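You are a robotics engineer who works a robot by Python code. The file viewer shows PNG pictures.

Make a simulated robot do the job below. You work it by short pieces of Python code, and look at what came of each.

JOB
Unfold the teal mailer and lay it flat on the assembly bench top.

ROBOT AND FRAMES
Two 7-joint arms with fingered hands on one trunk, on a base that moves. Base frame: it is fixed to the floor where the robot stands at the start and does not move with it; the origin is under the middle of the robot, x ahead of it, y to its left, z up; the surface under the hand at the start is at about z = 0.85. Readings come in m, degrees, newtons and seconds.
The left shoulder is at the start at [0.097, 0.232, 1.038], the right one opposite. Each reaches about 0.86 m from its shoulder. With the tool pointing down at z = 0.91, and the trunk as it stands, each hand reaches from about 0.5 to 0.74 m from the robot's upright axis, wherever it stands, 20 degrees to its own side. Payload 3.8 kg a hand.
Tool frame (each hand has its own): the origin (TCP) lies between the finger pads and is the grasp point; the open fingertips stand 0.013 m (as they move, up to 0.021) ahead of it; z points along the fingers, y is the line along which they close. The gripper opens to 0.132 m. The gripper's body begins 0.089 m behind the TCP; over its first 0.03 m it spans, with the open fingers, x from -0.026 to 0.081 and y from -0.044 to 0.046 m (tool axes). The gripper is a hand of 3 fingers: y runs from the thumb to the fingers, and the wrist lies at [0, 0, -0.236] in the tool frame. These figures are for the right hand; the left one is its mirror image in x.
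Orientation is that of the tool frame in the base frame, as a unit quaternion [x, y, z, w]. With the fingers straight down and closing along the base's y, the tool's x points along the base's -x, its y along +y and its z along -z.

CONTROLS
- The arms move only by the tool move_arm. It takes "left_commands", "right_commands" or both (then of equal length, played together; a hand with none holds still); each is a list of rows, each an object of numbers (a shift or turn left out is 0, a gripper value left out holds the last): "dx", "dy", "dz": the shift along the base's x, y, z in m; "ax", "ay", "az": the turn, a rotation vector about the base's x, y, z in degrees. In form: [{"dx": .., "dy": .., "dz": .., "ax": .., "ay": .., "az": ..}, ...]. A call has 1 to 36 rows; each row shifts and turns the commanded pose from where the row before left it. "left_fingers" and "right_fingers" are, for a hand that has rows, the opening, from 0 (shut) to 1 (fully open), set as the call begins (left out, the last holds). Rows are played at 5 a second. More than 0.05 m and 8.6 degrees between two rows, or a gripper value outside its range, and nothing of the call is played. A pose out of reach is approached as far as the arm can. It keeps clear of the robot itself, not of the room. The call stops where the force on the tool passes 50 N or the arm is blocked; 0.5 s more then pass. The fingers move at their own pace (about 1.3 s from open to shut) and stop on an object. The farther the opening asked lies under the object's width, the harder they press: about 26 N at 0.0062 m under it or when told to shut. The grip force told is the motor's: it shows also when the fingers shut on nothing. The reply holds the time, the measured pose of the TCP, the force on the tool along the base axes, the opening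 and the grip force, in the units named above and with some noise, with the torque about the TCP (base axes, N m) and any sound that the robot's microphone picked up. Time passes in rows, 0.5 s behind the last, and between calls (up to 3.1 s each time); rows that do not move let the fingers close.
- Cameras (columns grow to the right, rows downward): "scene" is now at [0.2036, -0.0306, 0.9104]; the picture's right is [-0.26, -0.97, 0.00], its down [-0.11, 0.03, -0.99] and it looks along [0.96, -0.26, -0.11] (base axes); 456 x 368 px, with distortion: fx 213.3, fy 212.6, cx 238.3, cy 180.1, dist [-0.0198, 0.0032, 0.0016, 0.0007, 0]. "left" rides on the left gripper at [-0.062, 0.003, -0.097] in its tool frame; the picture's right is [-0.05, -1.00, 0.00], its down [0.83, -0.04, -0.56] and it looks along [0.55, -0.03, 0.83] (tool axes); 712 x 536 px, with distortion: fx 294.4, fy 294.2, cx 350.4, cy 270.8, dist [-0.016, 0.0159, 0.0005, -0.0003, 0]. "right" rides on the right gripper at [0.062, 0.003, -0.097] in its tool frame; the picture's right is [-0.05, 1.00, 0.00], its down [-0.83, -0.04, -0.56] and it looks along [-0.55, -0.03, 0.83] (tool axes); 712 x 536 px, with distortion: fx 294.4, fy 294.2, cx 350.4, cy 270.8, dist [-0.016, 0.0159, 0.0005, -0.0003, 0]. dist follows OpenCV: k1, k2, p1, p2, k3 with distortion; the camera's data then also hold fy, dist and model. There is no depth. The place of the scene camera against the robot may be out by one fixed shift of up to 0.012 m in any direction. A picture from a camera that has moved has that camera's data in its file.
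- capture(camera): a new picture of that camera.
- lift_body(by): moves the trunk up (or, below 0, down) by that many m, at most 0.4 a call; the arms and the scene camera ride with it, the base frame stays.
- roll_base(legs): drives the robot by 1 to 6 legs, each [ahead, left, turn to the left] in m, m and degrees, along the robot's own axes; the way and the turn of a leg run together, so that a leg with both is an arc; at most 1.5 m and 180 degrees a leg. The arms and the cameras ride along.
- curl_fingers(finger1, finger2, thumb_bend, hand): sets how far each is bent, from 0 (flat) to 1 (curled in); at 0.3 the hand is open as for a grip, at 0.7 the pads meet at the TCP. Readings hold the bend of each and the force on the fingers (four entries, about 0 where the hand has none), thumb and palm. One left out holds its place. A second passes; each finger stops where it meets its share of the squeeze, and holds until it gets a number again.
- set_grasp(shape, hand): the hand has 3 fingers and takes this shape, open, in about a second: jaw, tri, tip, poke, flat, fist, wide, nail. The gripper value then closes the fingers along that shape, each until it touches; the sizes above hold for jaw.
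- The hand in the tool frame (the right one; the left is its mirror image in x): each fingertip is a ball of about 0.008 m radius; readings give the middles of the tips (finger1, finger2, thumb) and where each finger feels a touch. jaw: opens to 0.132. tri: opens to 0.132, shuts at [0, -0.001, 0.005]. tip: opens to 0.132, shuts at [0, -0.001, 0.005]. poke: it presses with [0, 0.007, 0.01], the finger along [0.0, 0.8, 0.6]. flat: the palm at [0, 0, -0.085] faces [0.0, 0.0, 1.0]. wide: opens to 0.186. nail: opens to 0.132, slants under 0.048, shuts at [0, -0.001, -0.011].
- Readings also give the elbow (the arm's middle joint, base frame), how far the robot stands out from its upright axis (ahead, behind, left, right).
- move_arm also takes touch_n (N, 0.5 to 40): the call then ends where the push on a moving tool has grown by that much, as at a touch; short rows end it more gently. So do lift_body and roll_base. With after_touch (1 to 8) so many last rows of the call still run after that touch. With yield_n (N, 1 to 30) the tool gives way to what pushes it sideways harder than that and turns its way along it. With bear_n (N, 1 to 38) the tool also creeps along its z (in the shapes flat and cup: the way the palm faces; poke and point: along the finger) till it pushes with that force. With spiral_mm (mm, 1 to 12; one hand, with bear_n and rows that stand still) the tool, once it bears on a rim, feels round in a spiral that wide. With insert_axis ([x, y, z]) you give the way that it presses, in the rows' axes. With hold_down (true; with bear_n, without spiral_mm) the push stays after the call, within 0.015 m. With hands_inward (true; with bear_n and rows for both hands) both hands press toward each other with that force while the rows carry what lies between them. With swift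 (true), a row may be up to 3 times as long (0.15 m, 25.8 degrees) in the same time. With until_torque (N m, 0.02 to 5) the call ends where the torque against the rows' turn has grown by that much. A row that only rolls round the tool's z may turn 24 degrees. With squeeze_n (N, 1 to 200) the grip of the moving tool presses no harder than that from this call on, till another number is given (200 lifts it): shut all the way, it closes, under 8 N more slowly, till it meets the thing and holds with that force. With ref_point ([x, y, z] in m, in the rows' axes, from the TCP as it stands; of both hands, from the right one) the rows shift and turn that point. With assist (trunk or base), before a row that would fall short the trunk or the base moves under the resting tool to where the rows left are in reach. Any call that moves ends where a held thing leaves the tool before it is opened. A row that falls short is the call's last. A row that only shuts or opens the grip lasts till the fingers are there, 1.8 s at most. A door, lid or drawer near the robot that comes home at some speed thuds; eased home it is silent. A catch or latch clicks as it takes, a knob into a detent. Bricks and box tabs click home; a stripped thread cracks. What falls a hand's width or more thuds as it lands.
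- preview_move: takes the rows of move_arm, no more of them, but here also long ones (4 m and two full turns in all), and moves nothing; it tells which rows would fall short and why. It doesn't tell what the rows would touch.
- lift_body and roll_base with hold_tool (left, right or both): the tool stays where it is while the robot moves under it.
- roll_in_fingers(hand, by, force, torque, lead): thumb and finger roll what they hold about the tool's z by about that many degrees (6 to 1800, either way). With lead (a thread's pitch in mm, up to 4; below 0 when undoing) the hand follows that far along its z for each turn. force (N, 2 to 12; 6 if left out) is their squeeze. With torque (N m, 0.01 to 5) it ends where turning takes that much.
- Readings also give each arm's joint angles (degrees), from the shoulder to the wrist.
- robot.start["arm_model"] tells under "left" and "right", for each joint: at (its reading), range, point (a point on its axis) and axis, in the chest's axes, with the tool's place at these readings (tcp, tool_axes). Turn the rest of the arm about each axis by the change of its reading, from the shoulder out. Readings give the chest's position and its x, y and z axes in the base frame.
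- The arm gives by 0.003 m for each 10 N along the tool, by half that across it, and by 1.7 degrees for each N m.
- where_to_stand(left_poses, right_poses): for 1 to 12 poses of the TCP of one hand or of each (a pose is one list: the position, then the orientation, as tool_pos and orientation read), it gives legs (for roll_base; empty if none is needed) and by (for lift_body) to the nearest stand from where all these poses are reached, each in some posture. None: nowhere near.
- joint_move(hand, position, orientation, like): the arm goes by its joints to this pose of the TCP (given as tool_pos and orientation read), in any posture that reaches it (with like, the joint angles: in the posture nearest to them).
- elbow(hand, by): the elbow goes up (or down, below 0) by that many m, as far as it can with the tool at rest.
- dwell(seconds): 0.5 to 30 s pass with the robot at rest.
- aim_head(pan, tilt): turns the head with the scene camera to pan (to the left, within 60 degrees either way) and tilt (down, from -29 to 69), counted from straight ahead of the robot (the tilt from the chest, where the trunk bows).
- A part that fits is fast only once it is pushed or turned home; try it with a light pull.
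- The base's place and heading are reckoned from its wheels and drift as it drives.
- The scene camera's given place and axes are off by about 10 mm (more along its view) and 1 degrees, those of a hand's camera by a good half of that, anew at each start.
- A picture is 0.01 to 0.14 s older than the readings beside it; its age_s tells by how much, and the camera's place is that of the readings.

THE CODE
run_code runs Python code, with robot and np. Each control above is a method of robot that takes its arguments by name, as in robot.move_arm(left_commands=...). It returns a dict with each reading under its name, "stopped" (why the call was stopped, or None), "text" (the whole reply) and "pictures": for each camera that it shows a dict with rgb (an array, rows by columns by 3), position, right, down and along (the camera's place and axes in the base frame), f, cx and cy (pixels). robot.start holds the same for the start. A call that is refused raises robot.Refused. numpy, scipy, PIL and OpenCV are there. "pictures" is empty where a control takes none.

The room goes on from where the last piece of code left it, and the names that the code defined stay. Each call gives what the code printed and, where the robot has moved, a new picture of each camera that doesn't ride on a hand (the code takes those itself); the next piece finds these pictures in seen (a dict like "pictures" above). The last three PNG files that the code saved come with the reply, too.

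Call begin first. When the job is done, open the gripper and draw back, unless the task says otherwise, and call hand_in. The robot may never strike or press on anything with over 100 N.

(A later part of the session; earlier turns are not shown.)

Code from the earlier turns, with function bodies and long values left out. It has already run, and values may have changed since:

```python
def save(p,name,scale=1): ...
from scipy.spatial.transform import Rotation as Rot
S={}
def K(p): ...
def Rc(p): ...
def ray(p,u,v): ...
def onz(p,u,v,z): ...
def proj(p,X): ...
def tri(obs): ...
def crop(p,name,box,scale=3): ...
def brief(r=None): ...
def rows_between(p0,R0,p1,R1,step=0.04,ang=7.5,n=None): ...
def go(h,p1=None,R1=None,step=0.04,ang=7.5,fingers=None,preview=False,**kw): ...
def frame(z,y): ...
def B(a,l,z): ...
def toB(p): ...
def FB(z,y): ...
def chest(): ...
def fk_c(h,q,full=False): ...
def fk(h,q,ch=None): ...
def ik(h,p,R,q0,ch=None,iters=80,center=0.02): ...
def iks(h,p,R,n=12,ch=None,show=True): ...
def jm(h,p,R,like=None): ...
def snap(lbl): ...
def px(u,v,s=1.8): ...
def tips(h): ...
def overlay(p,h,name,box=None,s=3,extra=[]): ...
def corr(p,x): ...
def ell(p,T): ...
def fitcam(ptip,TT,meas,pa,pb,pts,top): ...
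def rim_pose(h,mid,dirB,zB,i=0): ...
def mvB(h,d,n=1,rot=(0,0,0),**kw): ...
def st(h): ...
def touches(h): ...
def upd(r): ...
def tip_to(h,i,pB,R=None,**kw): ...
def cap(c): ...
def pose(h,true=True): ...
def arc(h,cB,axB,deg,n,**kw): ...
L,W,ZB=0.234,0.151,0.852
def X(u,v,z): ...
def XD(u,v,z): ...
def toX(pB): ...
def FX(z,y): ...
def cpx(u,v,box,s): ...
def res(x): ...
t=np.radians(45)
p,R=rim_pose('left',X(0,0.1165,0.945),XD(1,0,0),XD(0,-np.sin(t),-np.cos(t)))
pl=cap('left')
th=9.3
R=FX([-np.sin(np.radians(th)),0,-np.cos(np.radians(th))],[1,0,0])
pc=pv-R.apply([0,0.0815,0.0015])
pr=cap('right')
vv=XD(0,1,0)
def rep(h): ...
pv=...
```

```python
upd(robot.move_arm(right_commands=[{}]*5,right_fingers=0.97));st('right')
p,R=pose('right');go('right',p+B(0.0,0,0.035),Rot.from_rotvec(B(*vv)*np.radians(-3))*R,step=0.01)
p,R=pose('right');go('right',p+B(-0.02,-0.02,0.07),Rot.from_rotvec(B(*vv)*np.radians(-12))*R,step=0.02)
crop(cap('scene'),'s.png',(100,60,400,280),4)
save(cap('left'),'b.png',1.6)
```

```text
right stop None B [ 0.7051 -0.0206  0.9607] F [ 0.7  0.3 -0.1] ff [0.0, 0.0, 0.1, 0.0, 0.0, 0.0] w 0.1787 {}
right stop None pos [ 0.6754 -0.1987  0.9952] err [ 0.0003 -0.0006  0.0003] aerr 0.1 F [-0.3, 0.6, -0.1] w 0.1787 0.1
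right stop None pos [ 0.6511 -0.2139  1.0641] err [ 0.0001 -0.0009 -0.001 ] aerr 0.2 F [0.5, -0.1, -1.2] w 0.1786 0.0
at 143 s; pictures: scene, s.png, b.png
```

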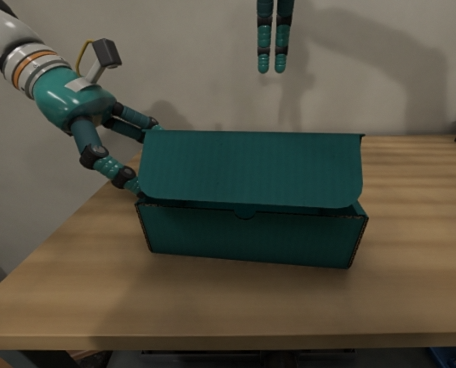

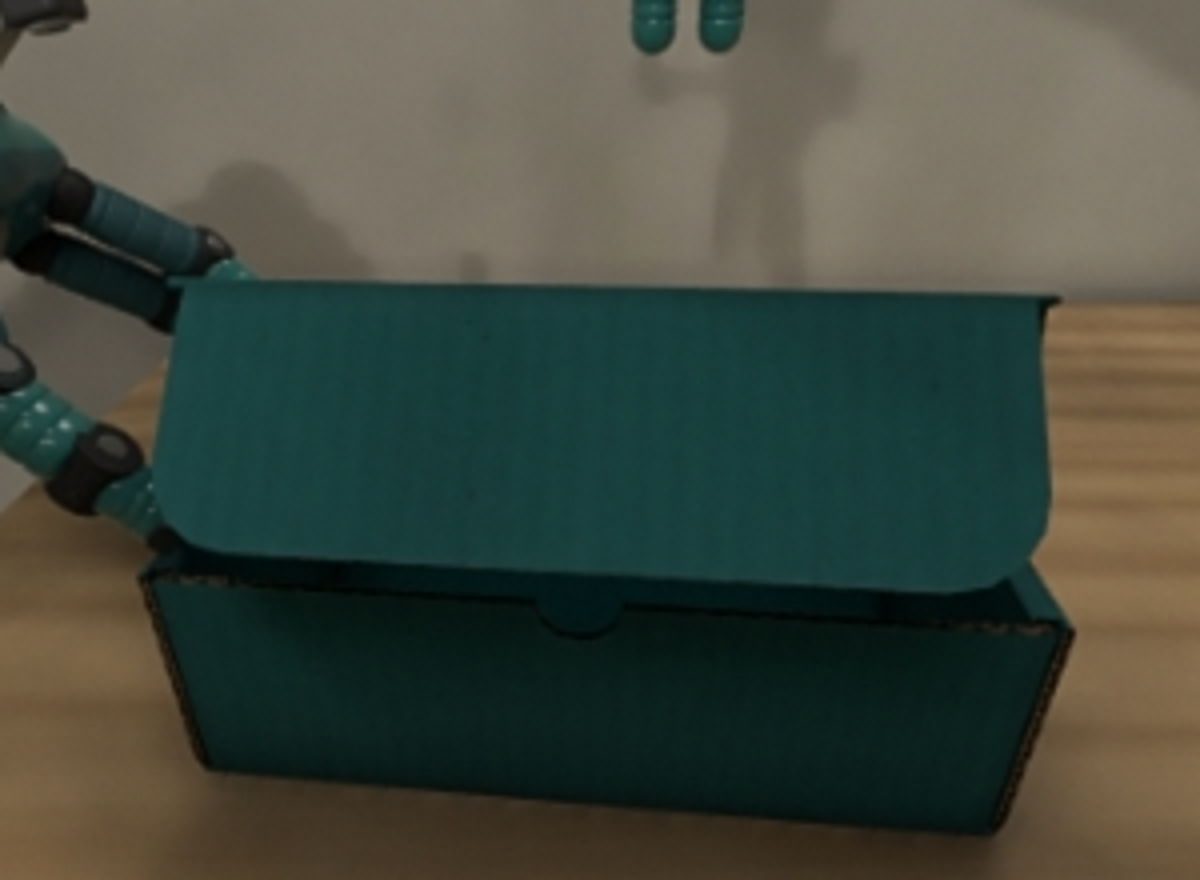

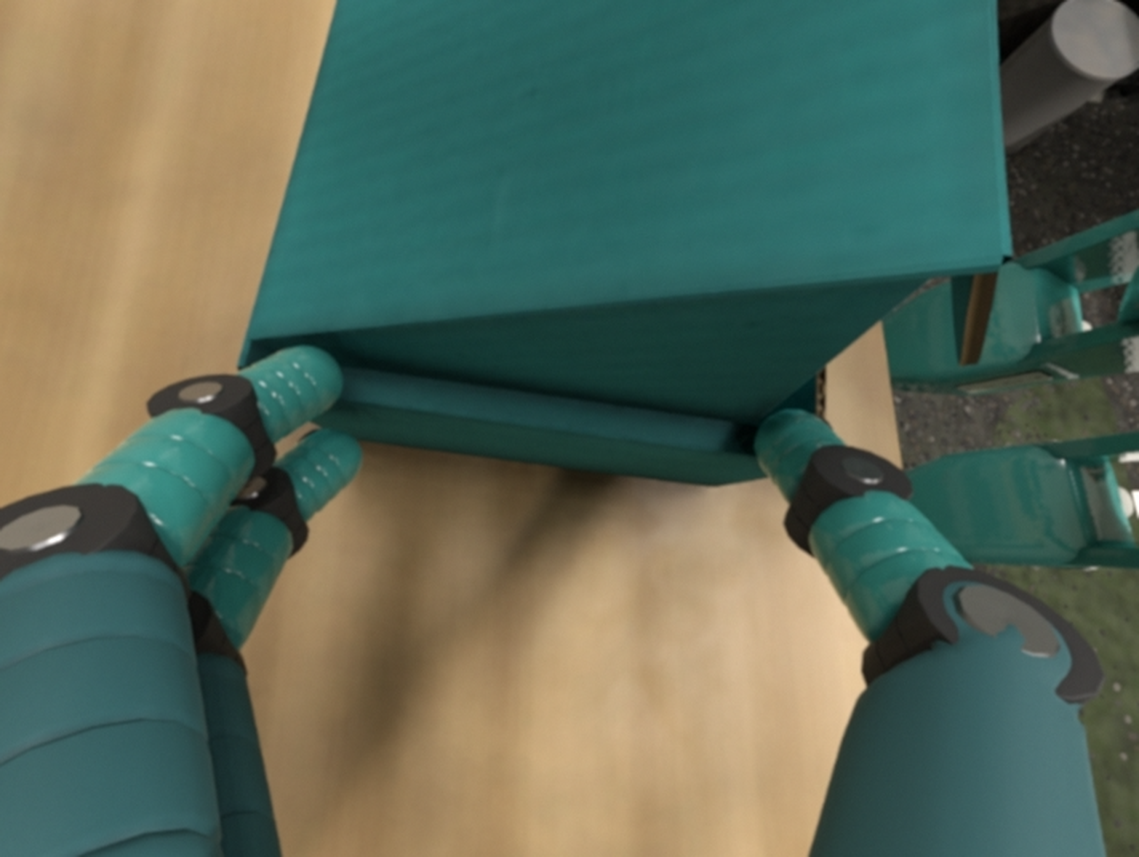

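```python
def flap_pose(th,ph,s=0.052,v=-0.087,tilt=10):
    # th lid angle, ph flap unfold (0 = square to the lid)
    t=np.radians(th);f=np.radians(th+ph)
    e=np.array([W/2-0.001,0,0.9245])+0.146*np.array([-np.cos(t),0,np.sin(t)])
    d=np.array([-np.sin(f),0,-np.cos(f)]);n=np.array([-np.cos(f),0,np.sin(f)])
    P=e+s*d+[0,v,0];z=np.array([0,1,0])*np.cos(np.radians(tilt))-d*np.sin(np.radians(tilt))*0
    R=FX(z,n);return B(*X(*P))-R.apply([0,0,0.005]),R
for th,ph in((32,0),(60,10),(90,30),(105,90)):
    p,R=flap_pose(th,ph);print(th,ph,toB(p));iks('right',p,R,n=10)
brief()
```

```text
32 0 [ 0.6049 -0.1035  0.9578]
right [  12.   23.    4.  108.  109.  -78. -127.] margin 36 elbow [ 0.2945 -0.3627  0.8791]
right [ 21.  58. -31. 108. -30.  47.  25.] margin 36 elbow [ 0.3338 -0.4996  1.0014]
right [ 47.  74. -71. 109.  12.  43. -12.] margin 35 elbow [ 0.3984 -0.5205  1.1082]
right [ 61.  75. -90. 109.  26.  46. -24.] margin 35 elbow [ 0.4247 -0.5128  1.1431]
right [  84.   71. -121.  109. -134.  -55.  139.] margin 26 elbow [ 0.4713 -0.4821  1.1956]
60 10 [ 0.6343 -0.1064  1.0332]
right [ 21.  28.   5. 110. 112. -75. -78.] margin 34 elbow [ 0.3457 -0.384   0.9024]
right [ 21.  43.  -7. 110. -55.  61.  94.] margin 34 elbow [ 0.3455 -0.4482  0.9472]
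right [ 24.  55. -19. 110. -40.  50.  82.] margin 34 elbow [ 0.3543 -0.4906  0.9995]
right [ 41.  74. -49. 111.  -3.  41.  51.] margin 33 elbow [ 0.3865 -0.5254  1.1046]
right [  71.   80.  -90.  112. -153.  -45. -156.] margin 11 elbow [ 0.4248 -0.5157  1.189 ]
90 30 [ 0.7107 -0.1138  1.0965]
right [ 57.  72. -53.  98.  -3.  48. 111.] margin 46 elbow [ 0.4351 -0.5045  1.1334]
right [ 75.  76. -80.  98.  18.  49.  94.] margin 46 elbow [ 0.4485 -0.5001  1.1933]
right [ 37.  29.   6.  97. 112. -78. -24.] margin 37 elbow [ 0.4314 -0.3761  0.945 ]
right [  97.   75. -111.   98. -143.  -56. -101.] margin 21 elbow [ 0.4677 -0.4772  1.2532]
105 90 [ 0.8066 -0.1231  1.1158]
right [  54.   34.   -3.   69.  -61.   79. -141.] margin 31 elbow [ 0.5014 -0.3739  1.0182]
right [ 54.  29.   5.  69. 111. -84.  42.] margin 31 elbow [ 0.505  -0.3522  1.0074]
right [ 100.   61. -116.   70. -140.  -69.  -16.] margin 24 elbow [ 0.5222 -0.4191  1.2475]
stop None t 142.6
left [ 0.7044 -0.0799  0.9341] [ 0.727  0.565 -0.328  0.208] F [-0.6, -0.5, 13.1] w 0.0983 g 0.0 J [64.5, 60.2, -56.8, 94.0, -62.6, 60.5, -146.0]
right [ 0.6512 -0.2146  1.0648] [ 0.815  0.563 -0.077 -0.112] F [0.5, -0.1, -1.2] w 0.1786 g 0.0 J [104.3, 37.4, -72.4, 74.7, -66.1, 101.8, -111.7]
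at 143 s; pictures: none, as the robot has not moved
```

```python
go('right',B(0.64,-0.26,1.12),FB([0,0,-1],[1,0,0]))
upd(robot.set_grasp(shape='jaw',hand='right'))
upd(robot.move_arm(right_commands=[{}]*4,right_fingers=0.25))
p,R=flap_pose(32,3,v=-0.18)
q=iks('right',p+[0,0,0.1],R,n=10)
jm('right',p+[0,0,0.1],R,like=[61,80,-80,109,15,50,-14])
go('right',p,R,step=0.025)
pr=cap('right');overlay(pr,'right','a.png',None,2)
```

```text
right stop None pos [ 0.553  -0.4105  1.1227] err [-0.0001  0.0034  0.0027] aerr 0.2 F [-0.2, 0.0, -0.9] w 0.1786 0.0
right [ 37.  93. -52. 113.  12.  55.   4.] margin 31 elbow [ 0.3299 -0.554   1.187 ]
right [ 57.  95. -77. 114.  19.  57.  -4.] margin 30 elbow [ 0.3451 -0.548   1.2169]
right [  15.   32.   19.  112.  121.  -85. -110.] margin 30 elbow [ 0.3113 -0.4163  0.9113]
right [-59. 138.  23. 107.  49.  74. -26.] margin 7 elbow [ 0.4067 -0.4768  1.3053]
right [ -55.  143.   16.  107. -127.  -79.  150.] margin 4 elbow [ 0.4213 -0.4584  1.317 ]
right jm stop None posB [ 0.5923 -0.1964  1.0592] err [-0.0014 -0.0002 -0.0001] aerr 0.2 J [57.4, 95.9, -76.8, 114.2, 19.4, 57.1, -3.7]
right stop None pos [ 0.5251 -0.3415  0.9584] err [ 0.0006 -0.0014 -0.0009] aerr 0.3 F [0.3, 0.3, 0.0] w 0.0349 0.1
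at 152 s; pictures: scene, a.png
```

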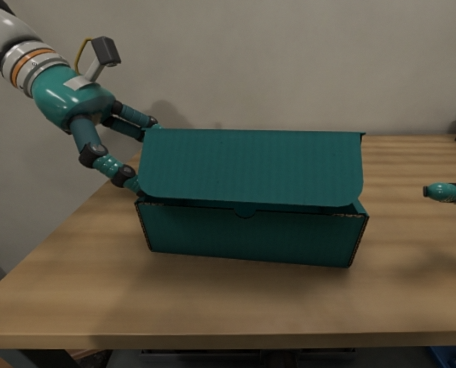

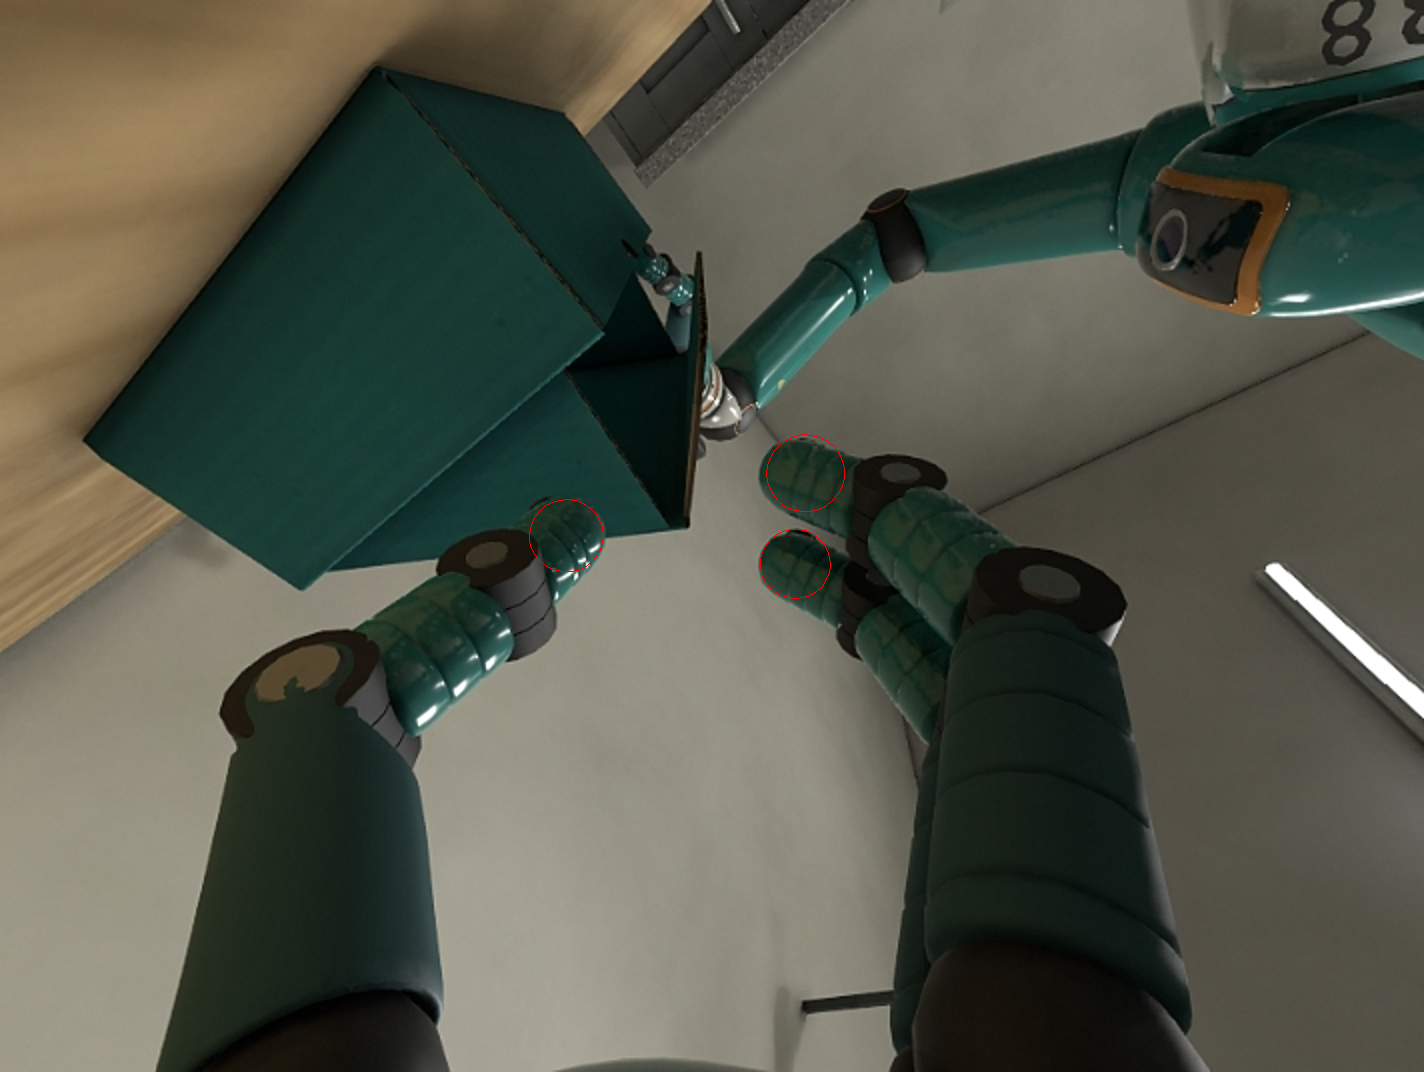

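```python
def onplane(p,u,v,n,P0):
    d=ray(p,u,v);o=np.array(p['position']);return o+d*((P0-o)@n)/(d@n)
def onv(p,u,v,vv_): return toX(toB(onplane(p,u,v,B(*XD(0,1,0)),B(*X(0,vv_,0)))))
def onu(p,u,v,uu_): return toX(toB(onplane(p,u,v,B(*XD(1,0,0)),B(*X(uu_,0,0)))))
for n,uv,vq in(('lidcorner',(690,527),-0.106),('flap side',(700,400),-0.101),('flap side2',(703,320),-0.101),('flap end',(698,252),-0.08),('dust top',(670,524),-0.105),('dust low',(565,372),-0.105),('FR top',(605,333),-0.117),('BR top',(302,590),-0.117),('BR bot',(83,440),-0.117),('FR bot',(376,67),-0.117)):
    print(n,onv(pr,*px(*uv,2),vq))
rep('right')
```

```text
lidcorner [-0.0475 -0.106   0.9963]
flap side [-0.0793 -0.101   0.9609]
flap side2 [-0.0958 -0.101   0.941 ]
flap end [-0.1043 -0.08    0.927 ]
dust top [-0.042  -0.105   0.9912]
dust low [-0.0516 -0.105   0.9262]
FR top [-0.0735 -0.117   0.9237]
BR top [ 0.0832 -0.117   0.924 ]
BR bot [ 0.0823 -0.117   0.8472]
FR bot [-0.0722 -0.117   0.8476]
  tips [[-0.1059, -0.1807, 0.9635], [-0.0916, -0.1805, 0.9821], [-0.0561, -0.1822, 0.9441]] touch []
at 152 s; pictures: none, as the robot has not moved
```

```python
def flap_pose(th,ph,s=0.050,v=-0.088,yw=20,off=0.0):
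    t=np.radians(th);f=np.radians(th+ph);w=np.radians(yw)
    e=np.array([W/2-0.001,0,0.9245])+0.1425*np.array([-np.cos(t),0,np.sin(t)])
    d=np.array([-np.sin(f),0,-np.cos(f)]);n=np.array([-np.cos(f),0,np.sin(f)])
    P=e+s*d+[0,v,0]+off*n;z=np.array([0,1,0])*np.cos(w)-n*np.sin(w)
    R=FX(z,n);return B(*X(*P))-R.apply([0,0,0.005]),R
upd(robot.move_arm(right_commands=[{}]*3,right_fingers=0.14))
p,R=flap_pose(30,11,v=-0.13,off=0.003);go('right',p,R,step=0.015,ang=5);rep('right')
pr=cap('right');overlay(pr,'right','a.png',(180,80,520,360),3.5)
```

```text
right stop None pos [ 0.5333 -0.29    0.9613] err [-0.0028  0.0008  0.0002] aerr 0.6 F [-0.1, 0.5, -0.1] w 0.0175 0.0
  tips [[-0.1068, -0.1238, 0.9616], [-0.0908, -0.1238, 0.9796], [-0.0745, -0.137, 0.949]] touch []
at 155 s; pictures: scene, a.png
```

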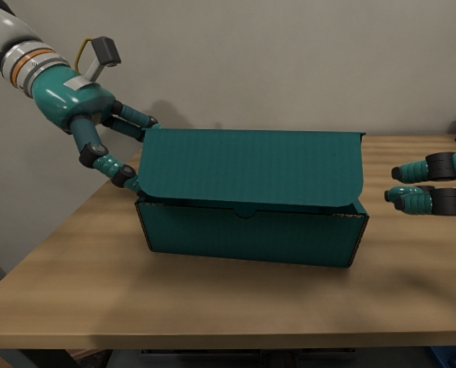

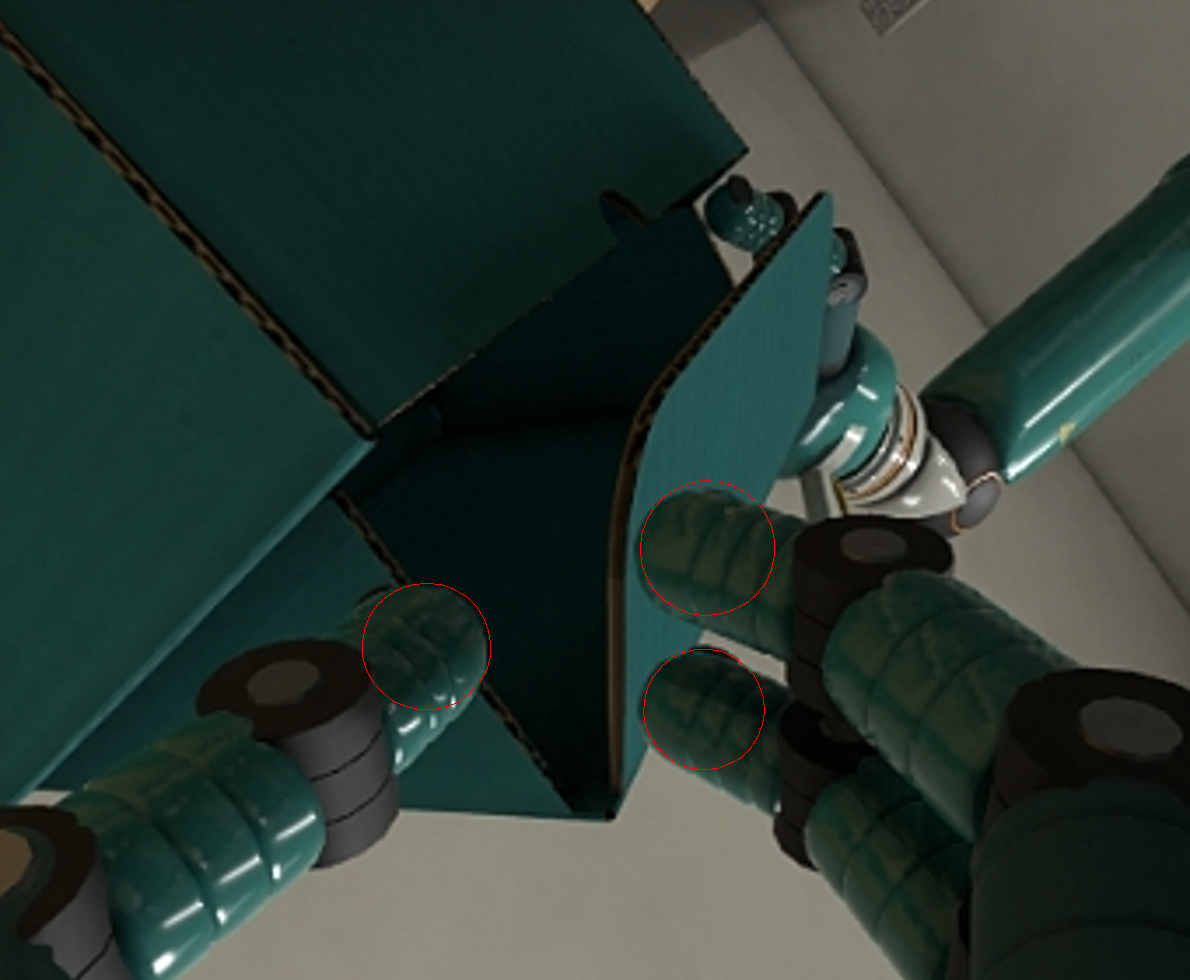

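```python
bx=(180,80)
for n,uv,vq in(('side',(616,600),-0.103),('side2',(616,780),-0.103),('corner',(612,820),-0.108),('end',(680,368),-0.083),('far end',(822,194),0.083),('dust',(450,640),-0.107)):
    print(n,onv(pr,*cpx(*uv,bx,3.5),vq))
p,R=flap_pose(30,11,v=-0.083,off=0.002);go('right',p,R,step=0.006,touch_n=3);rep('right')
pr=cap('right');overlay(pr,'right','a.png',(180,80,520,360),3.5)
```

```text
side [-0.077  -0.103   0.9656]
side2 [-0.0518 -0.103   0.9924]
corner [-0.0493 -0.108   0.9965]
end [-0.0998 -0.083   0.946 ]
far end [-0.0895  0.083   0.9454]
dust [-0.0495 -0.107   0.9548]
right stop None pos [ 0.5551 -0.2473  0.9586] err [ 0.0019 -0.0003 -0.0019] aerr 0.3 F [-0.2, -0.1, -0.5] w 0.0175 0.2
  tips [[-0.1012, -0.0763, 0.9586], [-0.0854, -0.076, 0.9768], [-0.0689, -0.0895, 0.9464]] touch []
at 158 s; pictures: scene, a.png
```

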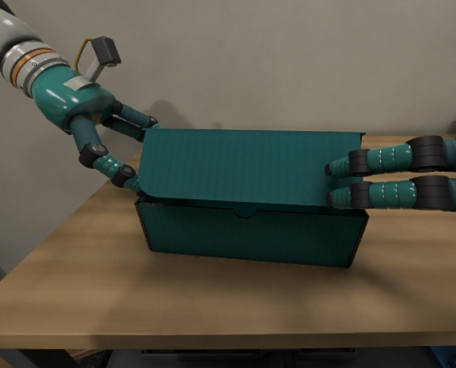

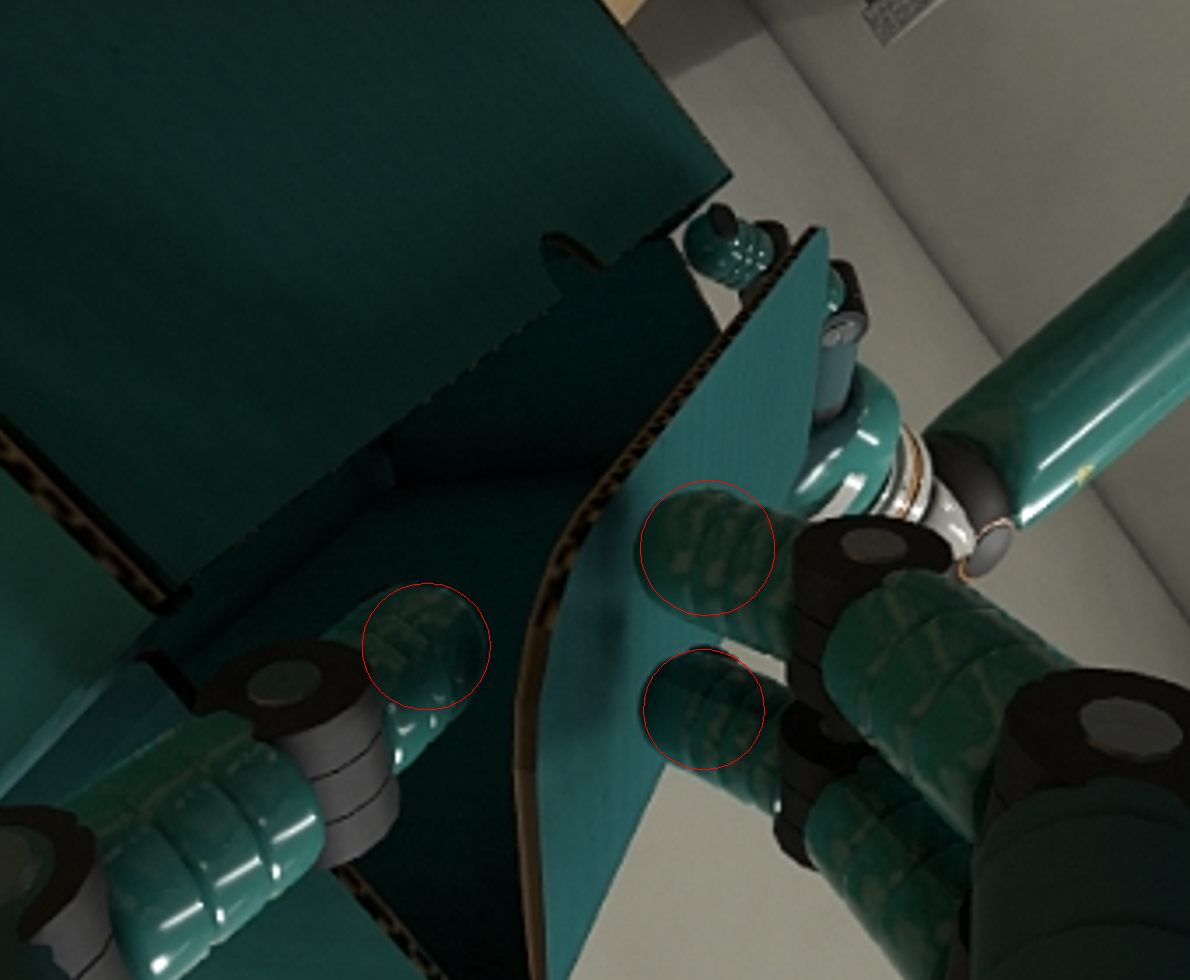

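```python
mvB('right',XD(0.001,0.003,0.001))
upd(robot.move_arm(right_commands=[{}]*5,right_fingers=0.0,squeeze_n=8));upd(robot.dwell(seconds=.5));st('right');rep('right')
HG=X(W/2-0.001,0,0.9245)
for k in range(3):
    arc('right',HG,vv,12,8);print('  L',S['left_finger forces'],S['right_moment'],S['right_joint angles'])
rep('right')
save(cap('scene'),'s.png',2.5)
save(cap('left'),'b.png',1.6)
```

```text
right stop None B [ 0.6031 -0.0941  0.9604] F [-1.1 -0.1  0.9] ff [0.1, 0.1, 0.0, 0.0, 0.0, 0.0] w 0.0175 {}
right stop None B [ 0.6031 -0.0937  0.9606] F [-1.3  1.4  0.3] ff [3.1, 4.7, 0.0, 0.1, 7.1, 0.1] w 0.0004 {}
  tips [[-0.0939, -0.0756, 0.9546], [-0.0787, -0.0761, 0.9731], [-0.075, -0.0823, 0.9543]] touch [[-0.0896, -0.0751, 0.9523], [-0.0742, -0.0753, 0.97], [-0.0801, -0.0816, 0.9572]]
right stop None B [ 0.6121 -0.0948  0.9922] F [-0.2  1.9 -0.4] ff [4.2, 3.0, 0.1, 0.0, 7.8, 0.1] w 0.0 {}
  L [6.3, 0.1, 0.0, 0.1, 5.9, 0.0] [0.05, 0.02, 0.02] [67.4, 86.5, -85.1, 129.6, 31.9, 14.3, -0.7]
right stop None B [ 0.6305 -0.0976  1.0214] F [-1.2  1.1  0.4] ff [3.6, 4.6, 0.0, 0.0, 7.6, 0.0] w 0.0 {}
  L [6.4, 0.0, 0.0, 0.0, 6.3, 0.0] [0.11, -0.03, 0.02] [89.7, 86.1, -103.6, 125.1, 25.5, 20.4, 24.7]
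right stop None B [ 0.6534 -0.099   1.047 ] F [-1.6  0.2 -0.3] ff [3.6, 4.8, 0.0, 0.1, 7.6, 0.1] w 0.0 {}
  L [8.0, 0.0, 0.0, 0.0, 6.3, 0.0] [0.05, -0.02, 0.03] [103.1, 83.1, -113.6, 118.0, 20.6, 28.8, 46.7]
  tips [[-0.0435, -0.0778, 1.0497], [-0.0202, -0.0786, 1.0541], [-0.0282, -0.0845, 1.0379]] touch [[-0.0421, -0.0759, 1.0443], [-0.0205, -0.0781, 1.0486], [-0.0296, -0.0842, 1.0439]]
at 167 s; pictures: scene, s.png, b.png
```

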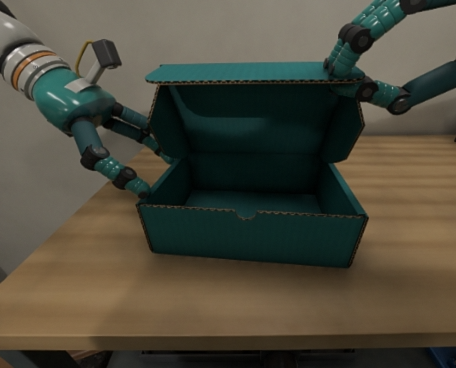

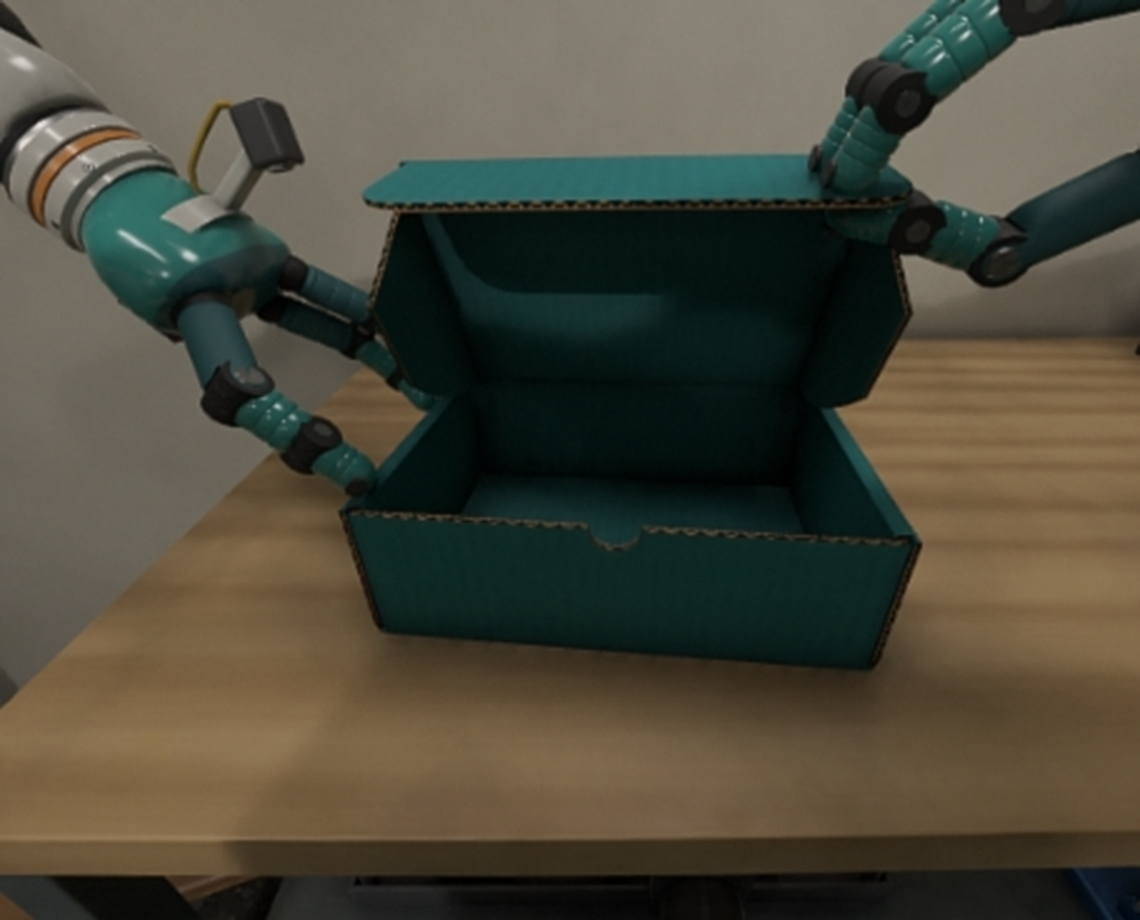

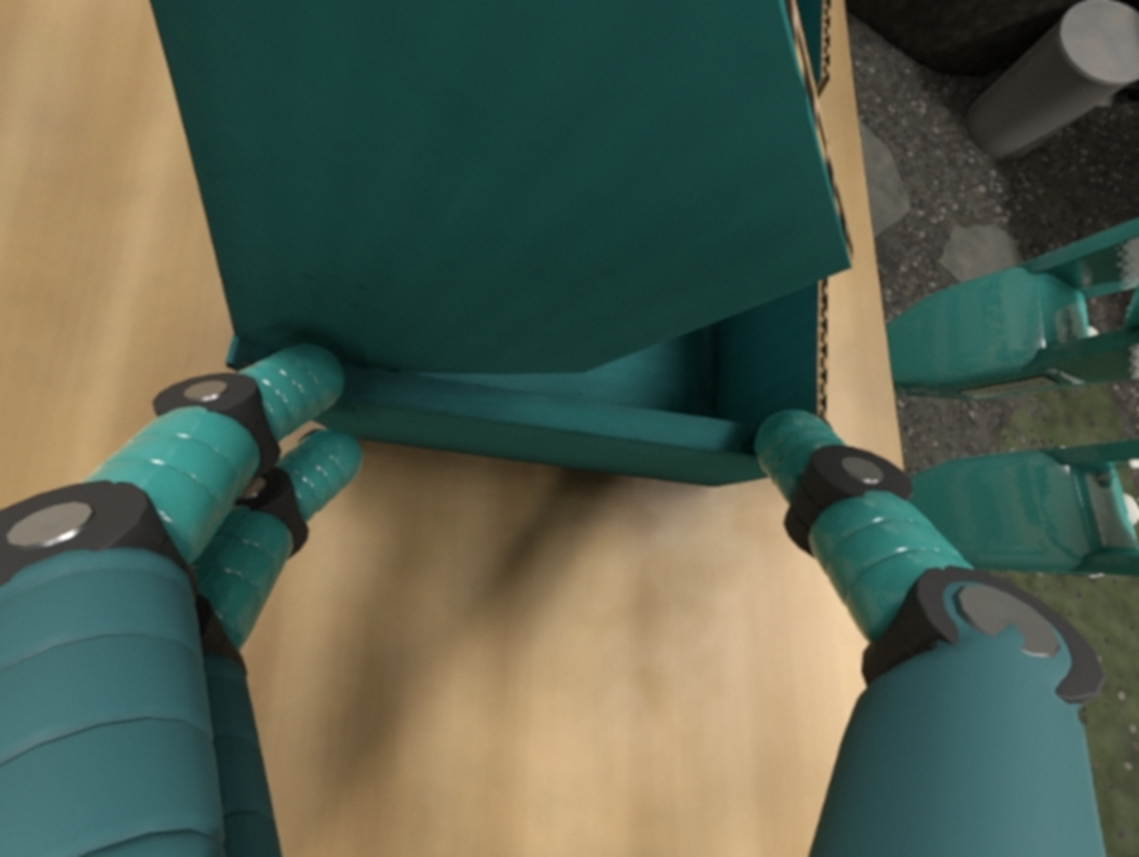

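```python
def path(h,poses,preview=False,step=0.02,ang=4,**kw):
    p,R=pose(h);rows=[]
    for p1,R1 in poses:
        rows+=rows_between(p,R,p1,R1,step,ang);p,R=np.array(p1),R1
    if preview:
        for k in range(1): print(len(rows),robot.preview_move(**{h+'_commands':rows[:36]})['text'].split('\n')[0])
        return
    for i in range(0,len(rows),36):
        r=upd(robot.move_arm(**{h+'_commands':rows[i:i+36]},**kw))
        if r['stopped']:break
    pp,RR=pose(h);print('  err',np.round(toB(pp-p),4),'aerr %.1f'%np.degrees((RR*R.inv()).magnitude()),S[h+'_joint angles']);st(h);return r
p,R=pose('right');p0,R0=flap_pose(66,11,v=-0.08);print(toB(p-p0),np.degrees((R*R0.inv()).as_rotvec()))
def fp(th,ph,yw): return flap_pose(th,ph,v=-0.080,yw=yw)
seq=[fp(66+10*k,11+91*k,20-22*k) for k in np.linspace(0,1,27)[1:]]
path('right',seq,preview=True,ang=5)
path('right',seq[:13],ang=5);rep('right');print(S['right_moment'])
save(cap('scene'),'s.png',2)
```

```text
[ 0.0019 -0.0006  0.0016] [-0.1472  0.2371  0.1443]
26 every row is in reach
  err [0.0019 0.001  0.0013] aerr 0.3 [108.7, 75.7, -122.2, 103.9, 33.2, 53.9, 88.7]
right stop None B [ 0.6739 -0.1007  1.0914] F [ 1.1  1.3 -1.6] ff [1.8, 3.6, 0.0, 0.0, 6.8, 0.1] w 0.0 {}
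  tips [[-0.0138, -0.0763, 1.1042], [0.0038, -0.0784, 1.0892], [-0.0143, -0.0814, 1.0844]] touch [[-0.0179, -0.0761, 1.0981], [-0.0001, -0.0775, 1.0848], [-0.0107, -0.0807, 1.0894]]
[-0.04, -0.04, 0.0]
at 170 s; pictures: scene, s.png
```

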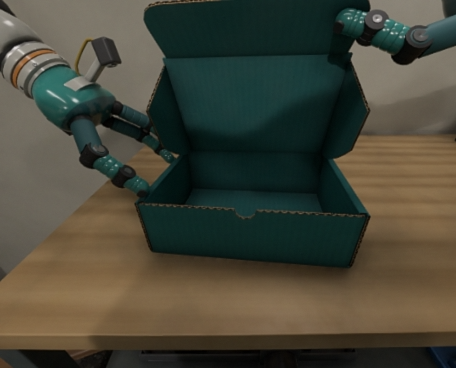

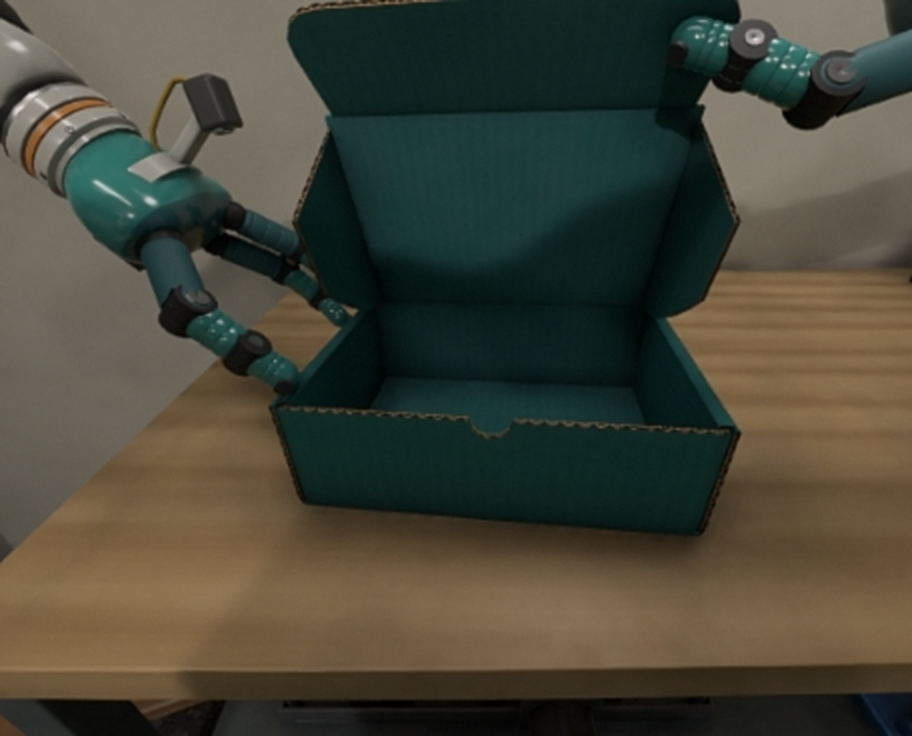

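```python
upd(robot.aim_head(pan=0,tilt=18))
path('right',seq[13:],ang=5);rep('right');print(S['right_moment'])
seq2=[fp(76+26*k,102,-2-8*k) for k in np.linspace(0,1,14)[1:]]
path('right',seq2,preview=True,ang=5)
save(cap('scene'),'s.png',2);save(cap('right'),'a.png',1.5)
```

```text
err [-0.002  -0.0003  0.0008] aerr 0.3 [108.2, 72.1, -124.8, 98.8, 47.9, 57.4, 130.7]
right stop None B [ 0.7183 -0.1073  1.1128] F [-1.5 -2.6  3.5] ff [1.4, 6.6, 0.0, 0.1, 8.1, 0.0] w 0.0 {}
  tips [[0.0428, -0.0808, 1.1262], [0.0458, -0.0796, 1.1018], [0.0289, -0.081, 1.1131]] touch [[0.0356, -0.0801, 1.1245], [0.0398, -0.0814, 1.1013], [0.0343, -0.0818, 1.1147]]
[-0.03, -0.06, -0.02]
13 every row is in reach
at 174 s; pictures: scene, s.png, a.png
```

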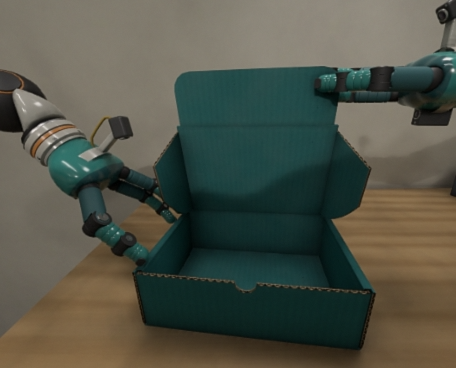

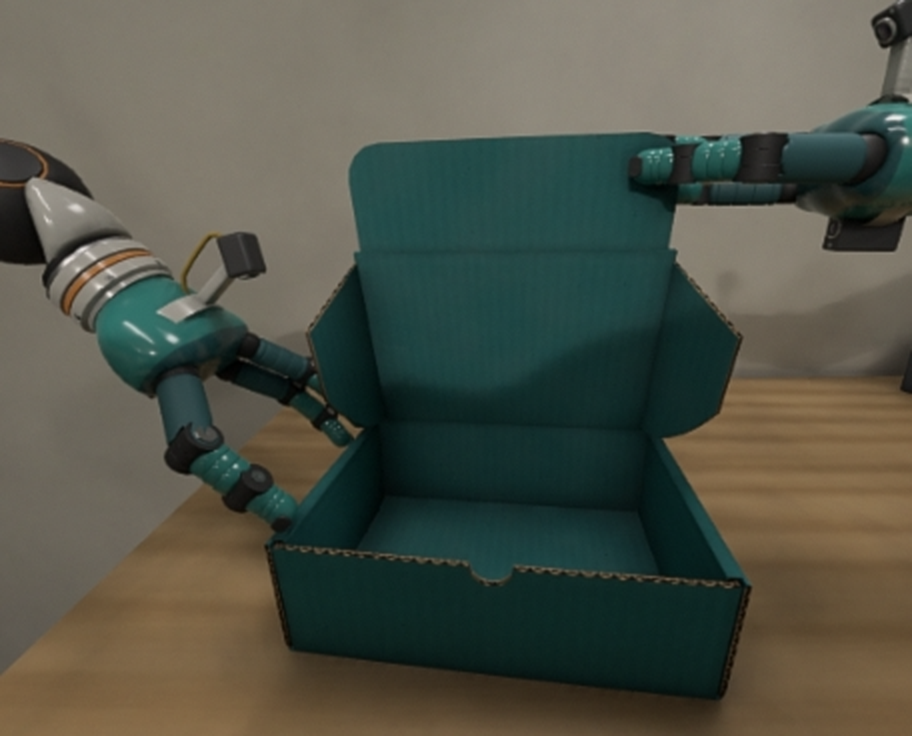

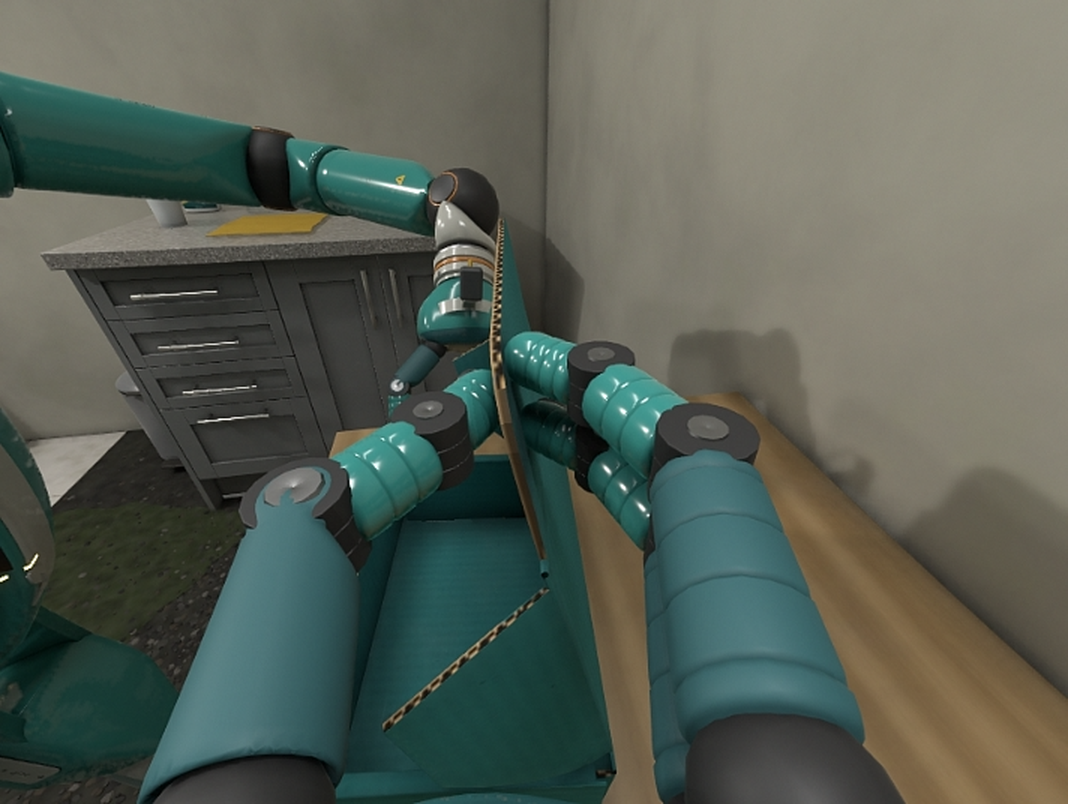

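```python
pr=cap('right')
for n,uv,vq in(('flap top',(497,345),-0.087),('side1',(510,450),-0.103),('side2',(543,556),-0.103),('corner',(546,576),-0.108),('hinge',(612,770),-0.108),('dust corner',(385,726),-0.112),('far end',(502,222),0.083)):
    print(n,onv(pr,*px(*uv,1.5),vq))
crop(pr,'a.png',(240,130,460,536),3)
```

```text
flap top [ 0.0323 -0.087   1.1329]
side1 [ 0.035  -0.103   1.1111]
side2 [ 0.0441 -0.103   1.0682]
corner [ 0.0447 -0.108   1.0652]
hinge [ 0.0822 -0.108   0.8985]
dust corner [-0.0202 -0.112   0.973 ]
far end [0.0308 0.083  1.1285]
at 174 s; pictures: a.png
```

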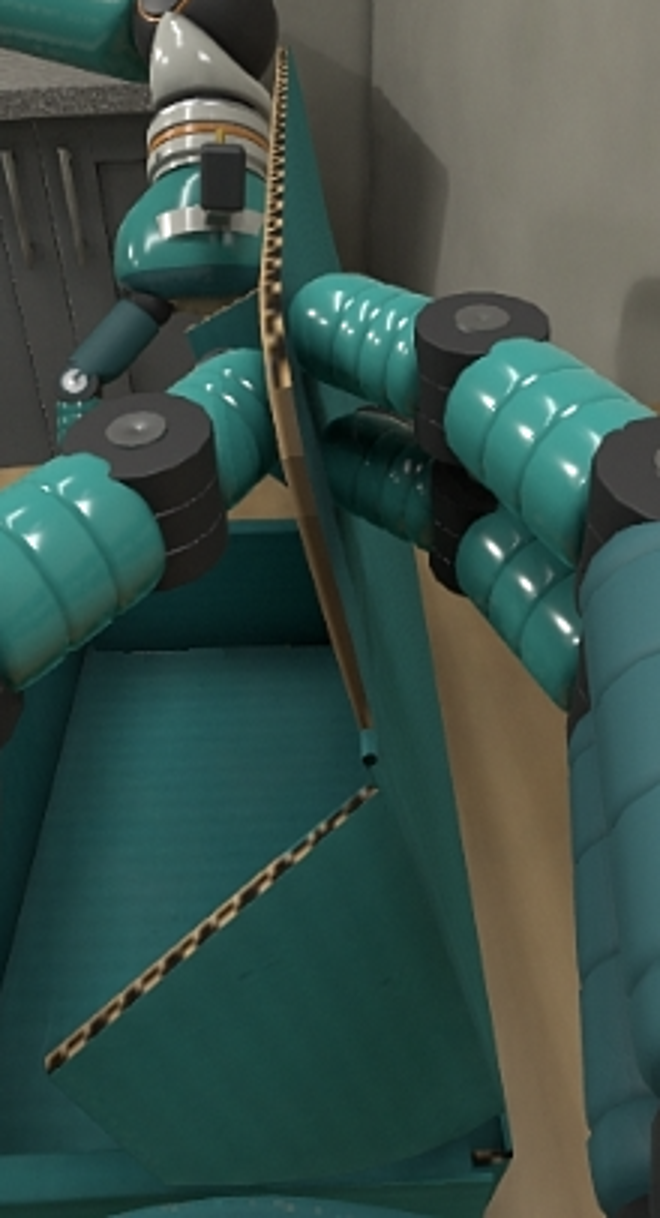

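```python
upd(robot.move_arm(right_commands=[{}]*2,right_fingers=0.0,squeeze_n=14))
def fp2(th,ph,extra,yw):
    p,R=flap_pose(th,ph,s=0.051,v=-0.080,yw=yw);c=p+R.apply([0,0,0.005]);R2=Rot.from_rotvec(B(*vv)*np.radians(extra))*R
    return c-R2.apply([0,0,0.005]),R2
seq2=[fp2(77+22*k,100+3*k,2+8*k,-2-8*k) for k in np.linspace(0,1,14)[1:]]
path('right',seq2,preview=True,ang=5)
path('right',seq2,ang=5);rep('right');print(S['right_moment']);st('left')
pr=cap('right');save(pr,'a.png',1.5);save(cap('scene'),'s.png',2)
```

```text
13 every row is in reach
  err [-0.0001  0.0007 -0.0015] aerr 0.5 [112.0, 63.9, -130.0, 84.7, 51.8, 57.0, 170.5]
right stop None B [ 0.7985 -0.115   1.1122] F [ 0.6 -2.1  2.3] ff [5.0, 8.2, 0.0, 0.0, 14.0, 0.0] w 0.0 {}
  tips [[0.128, -0.0804, 1.1176], [0.1155, -0.081, 1.0966], [0.1092, -0.0799, 1.114]] touch [[0.1219, -0.0805, 1.1198], [0.112, -0.0803, 1.0997], [0.1143, -0.0805, 1.1117]]
[0.04, -0.06, -0.01]
left stop None B [0.7005 0.1026 0.933 ] F [-0.5  1.6 11.9] ff [5.3, 0.1, 0.1, 0.0, 7.4, 0.0] w 0.0981 {}
at 178 s; pictures: scene, a.png, s.png
```

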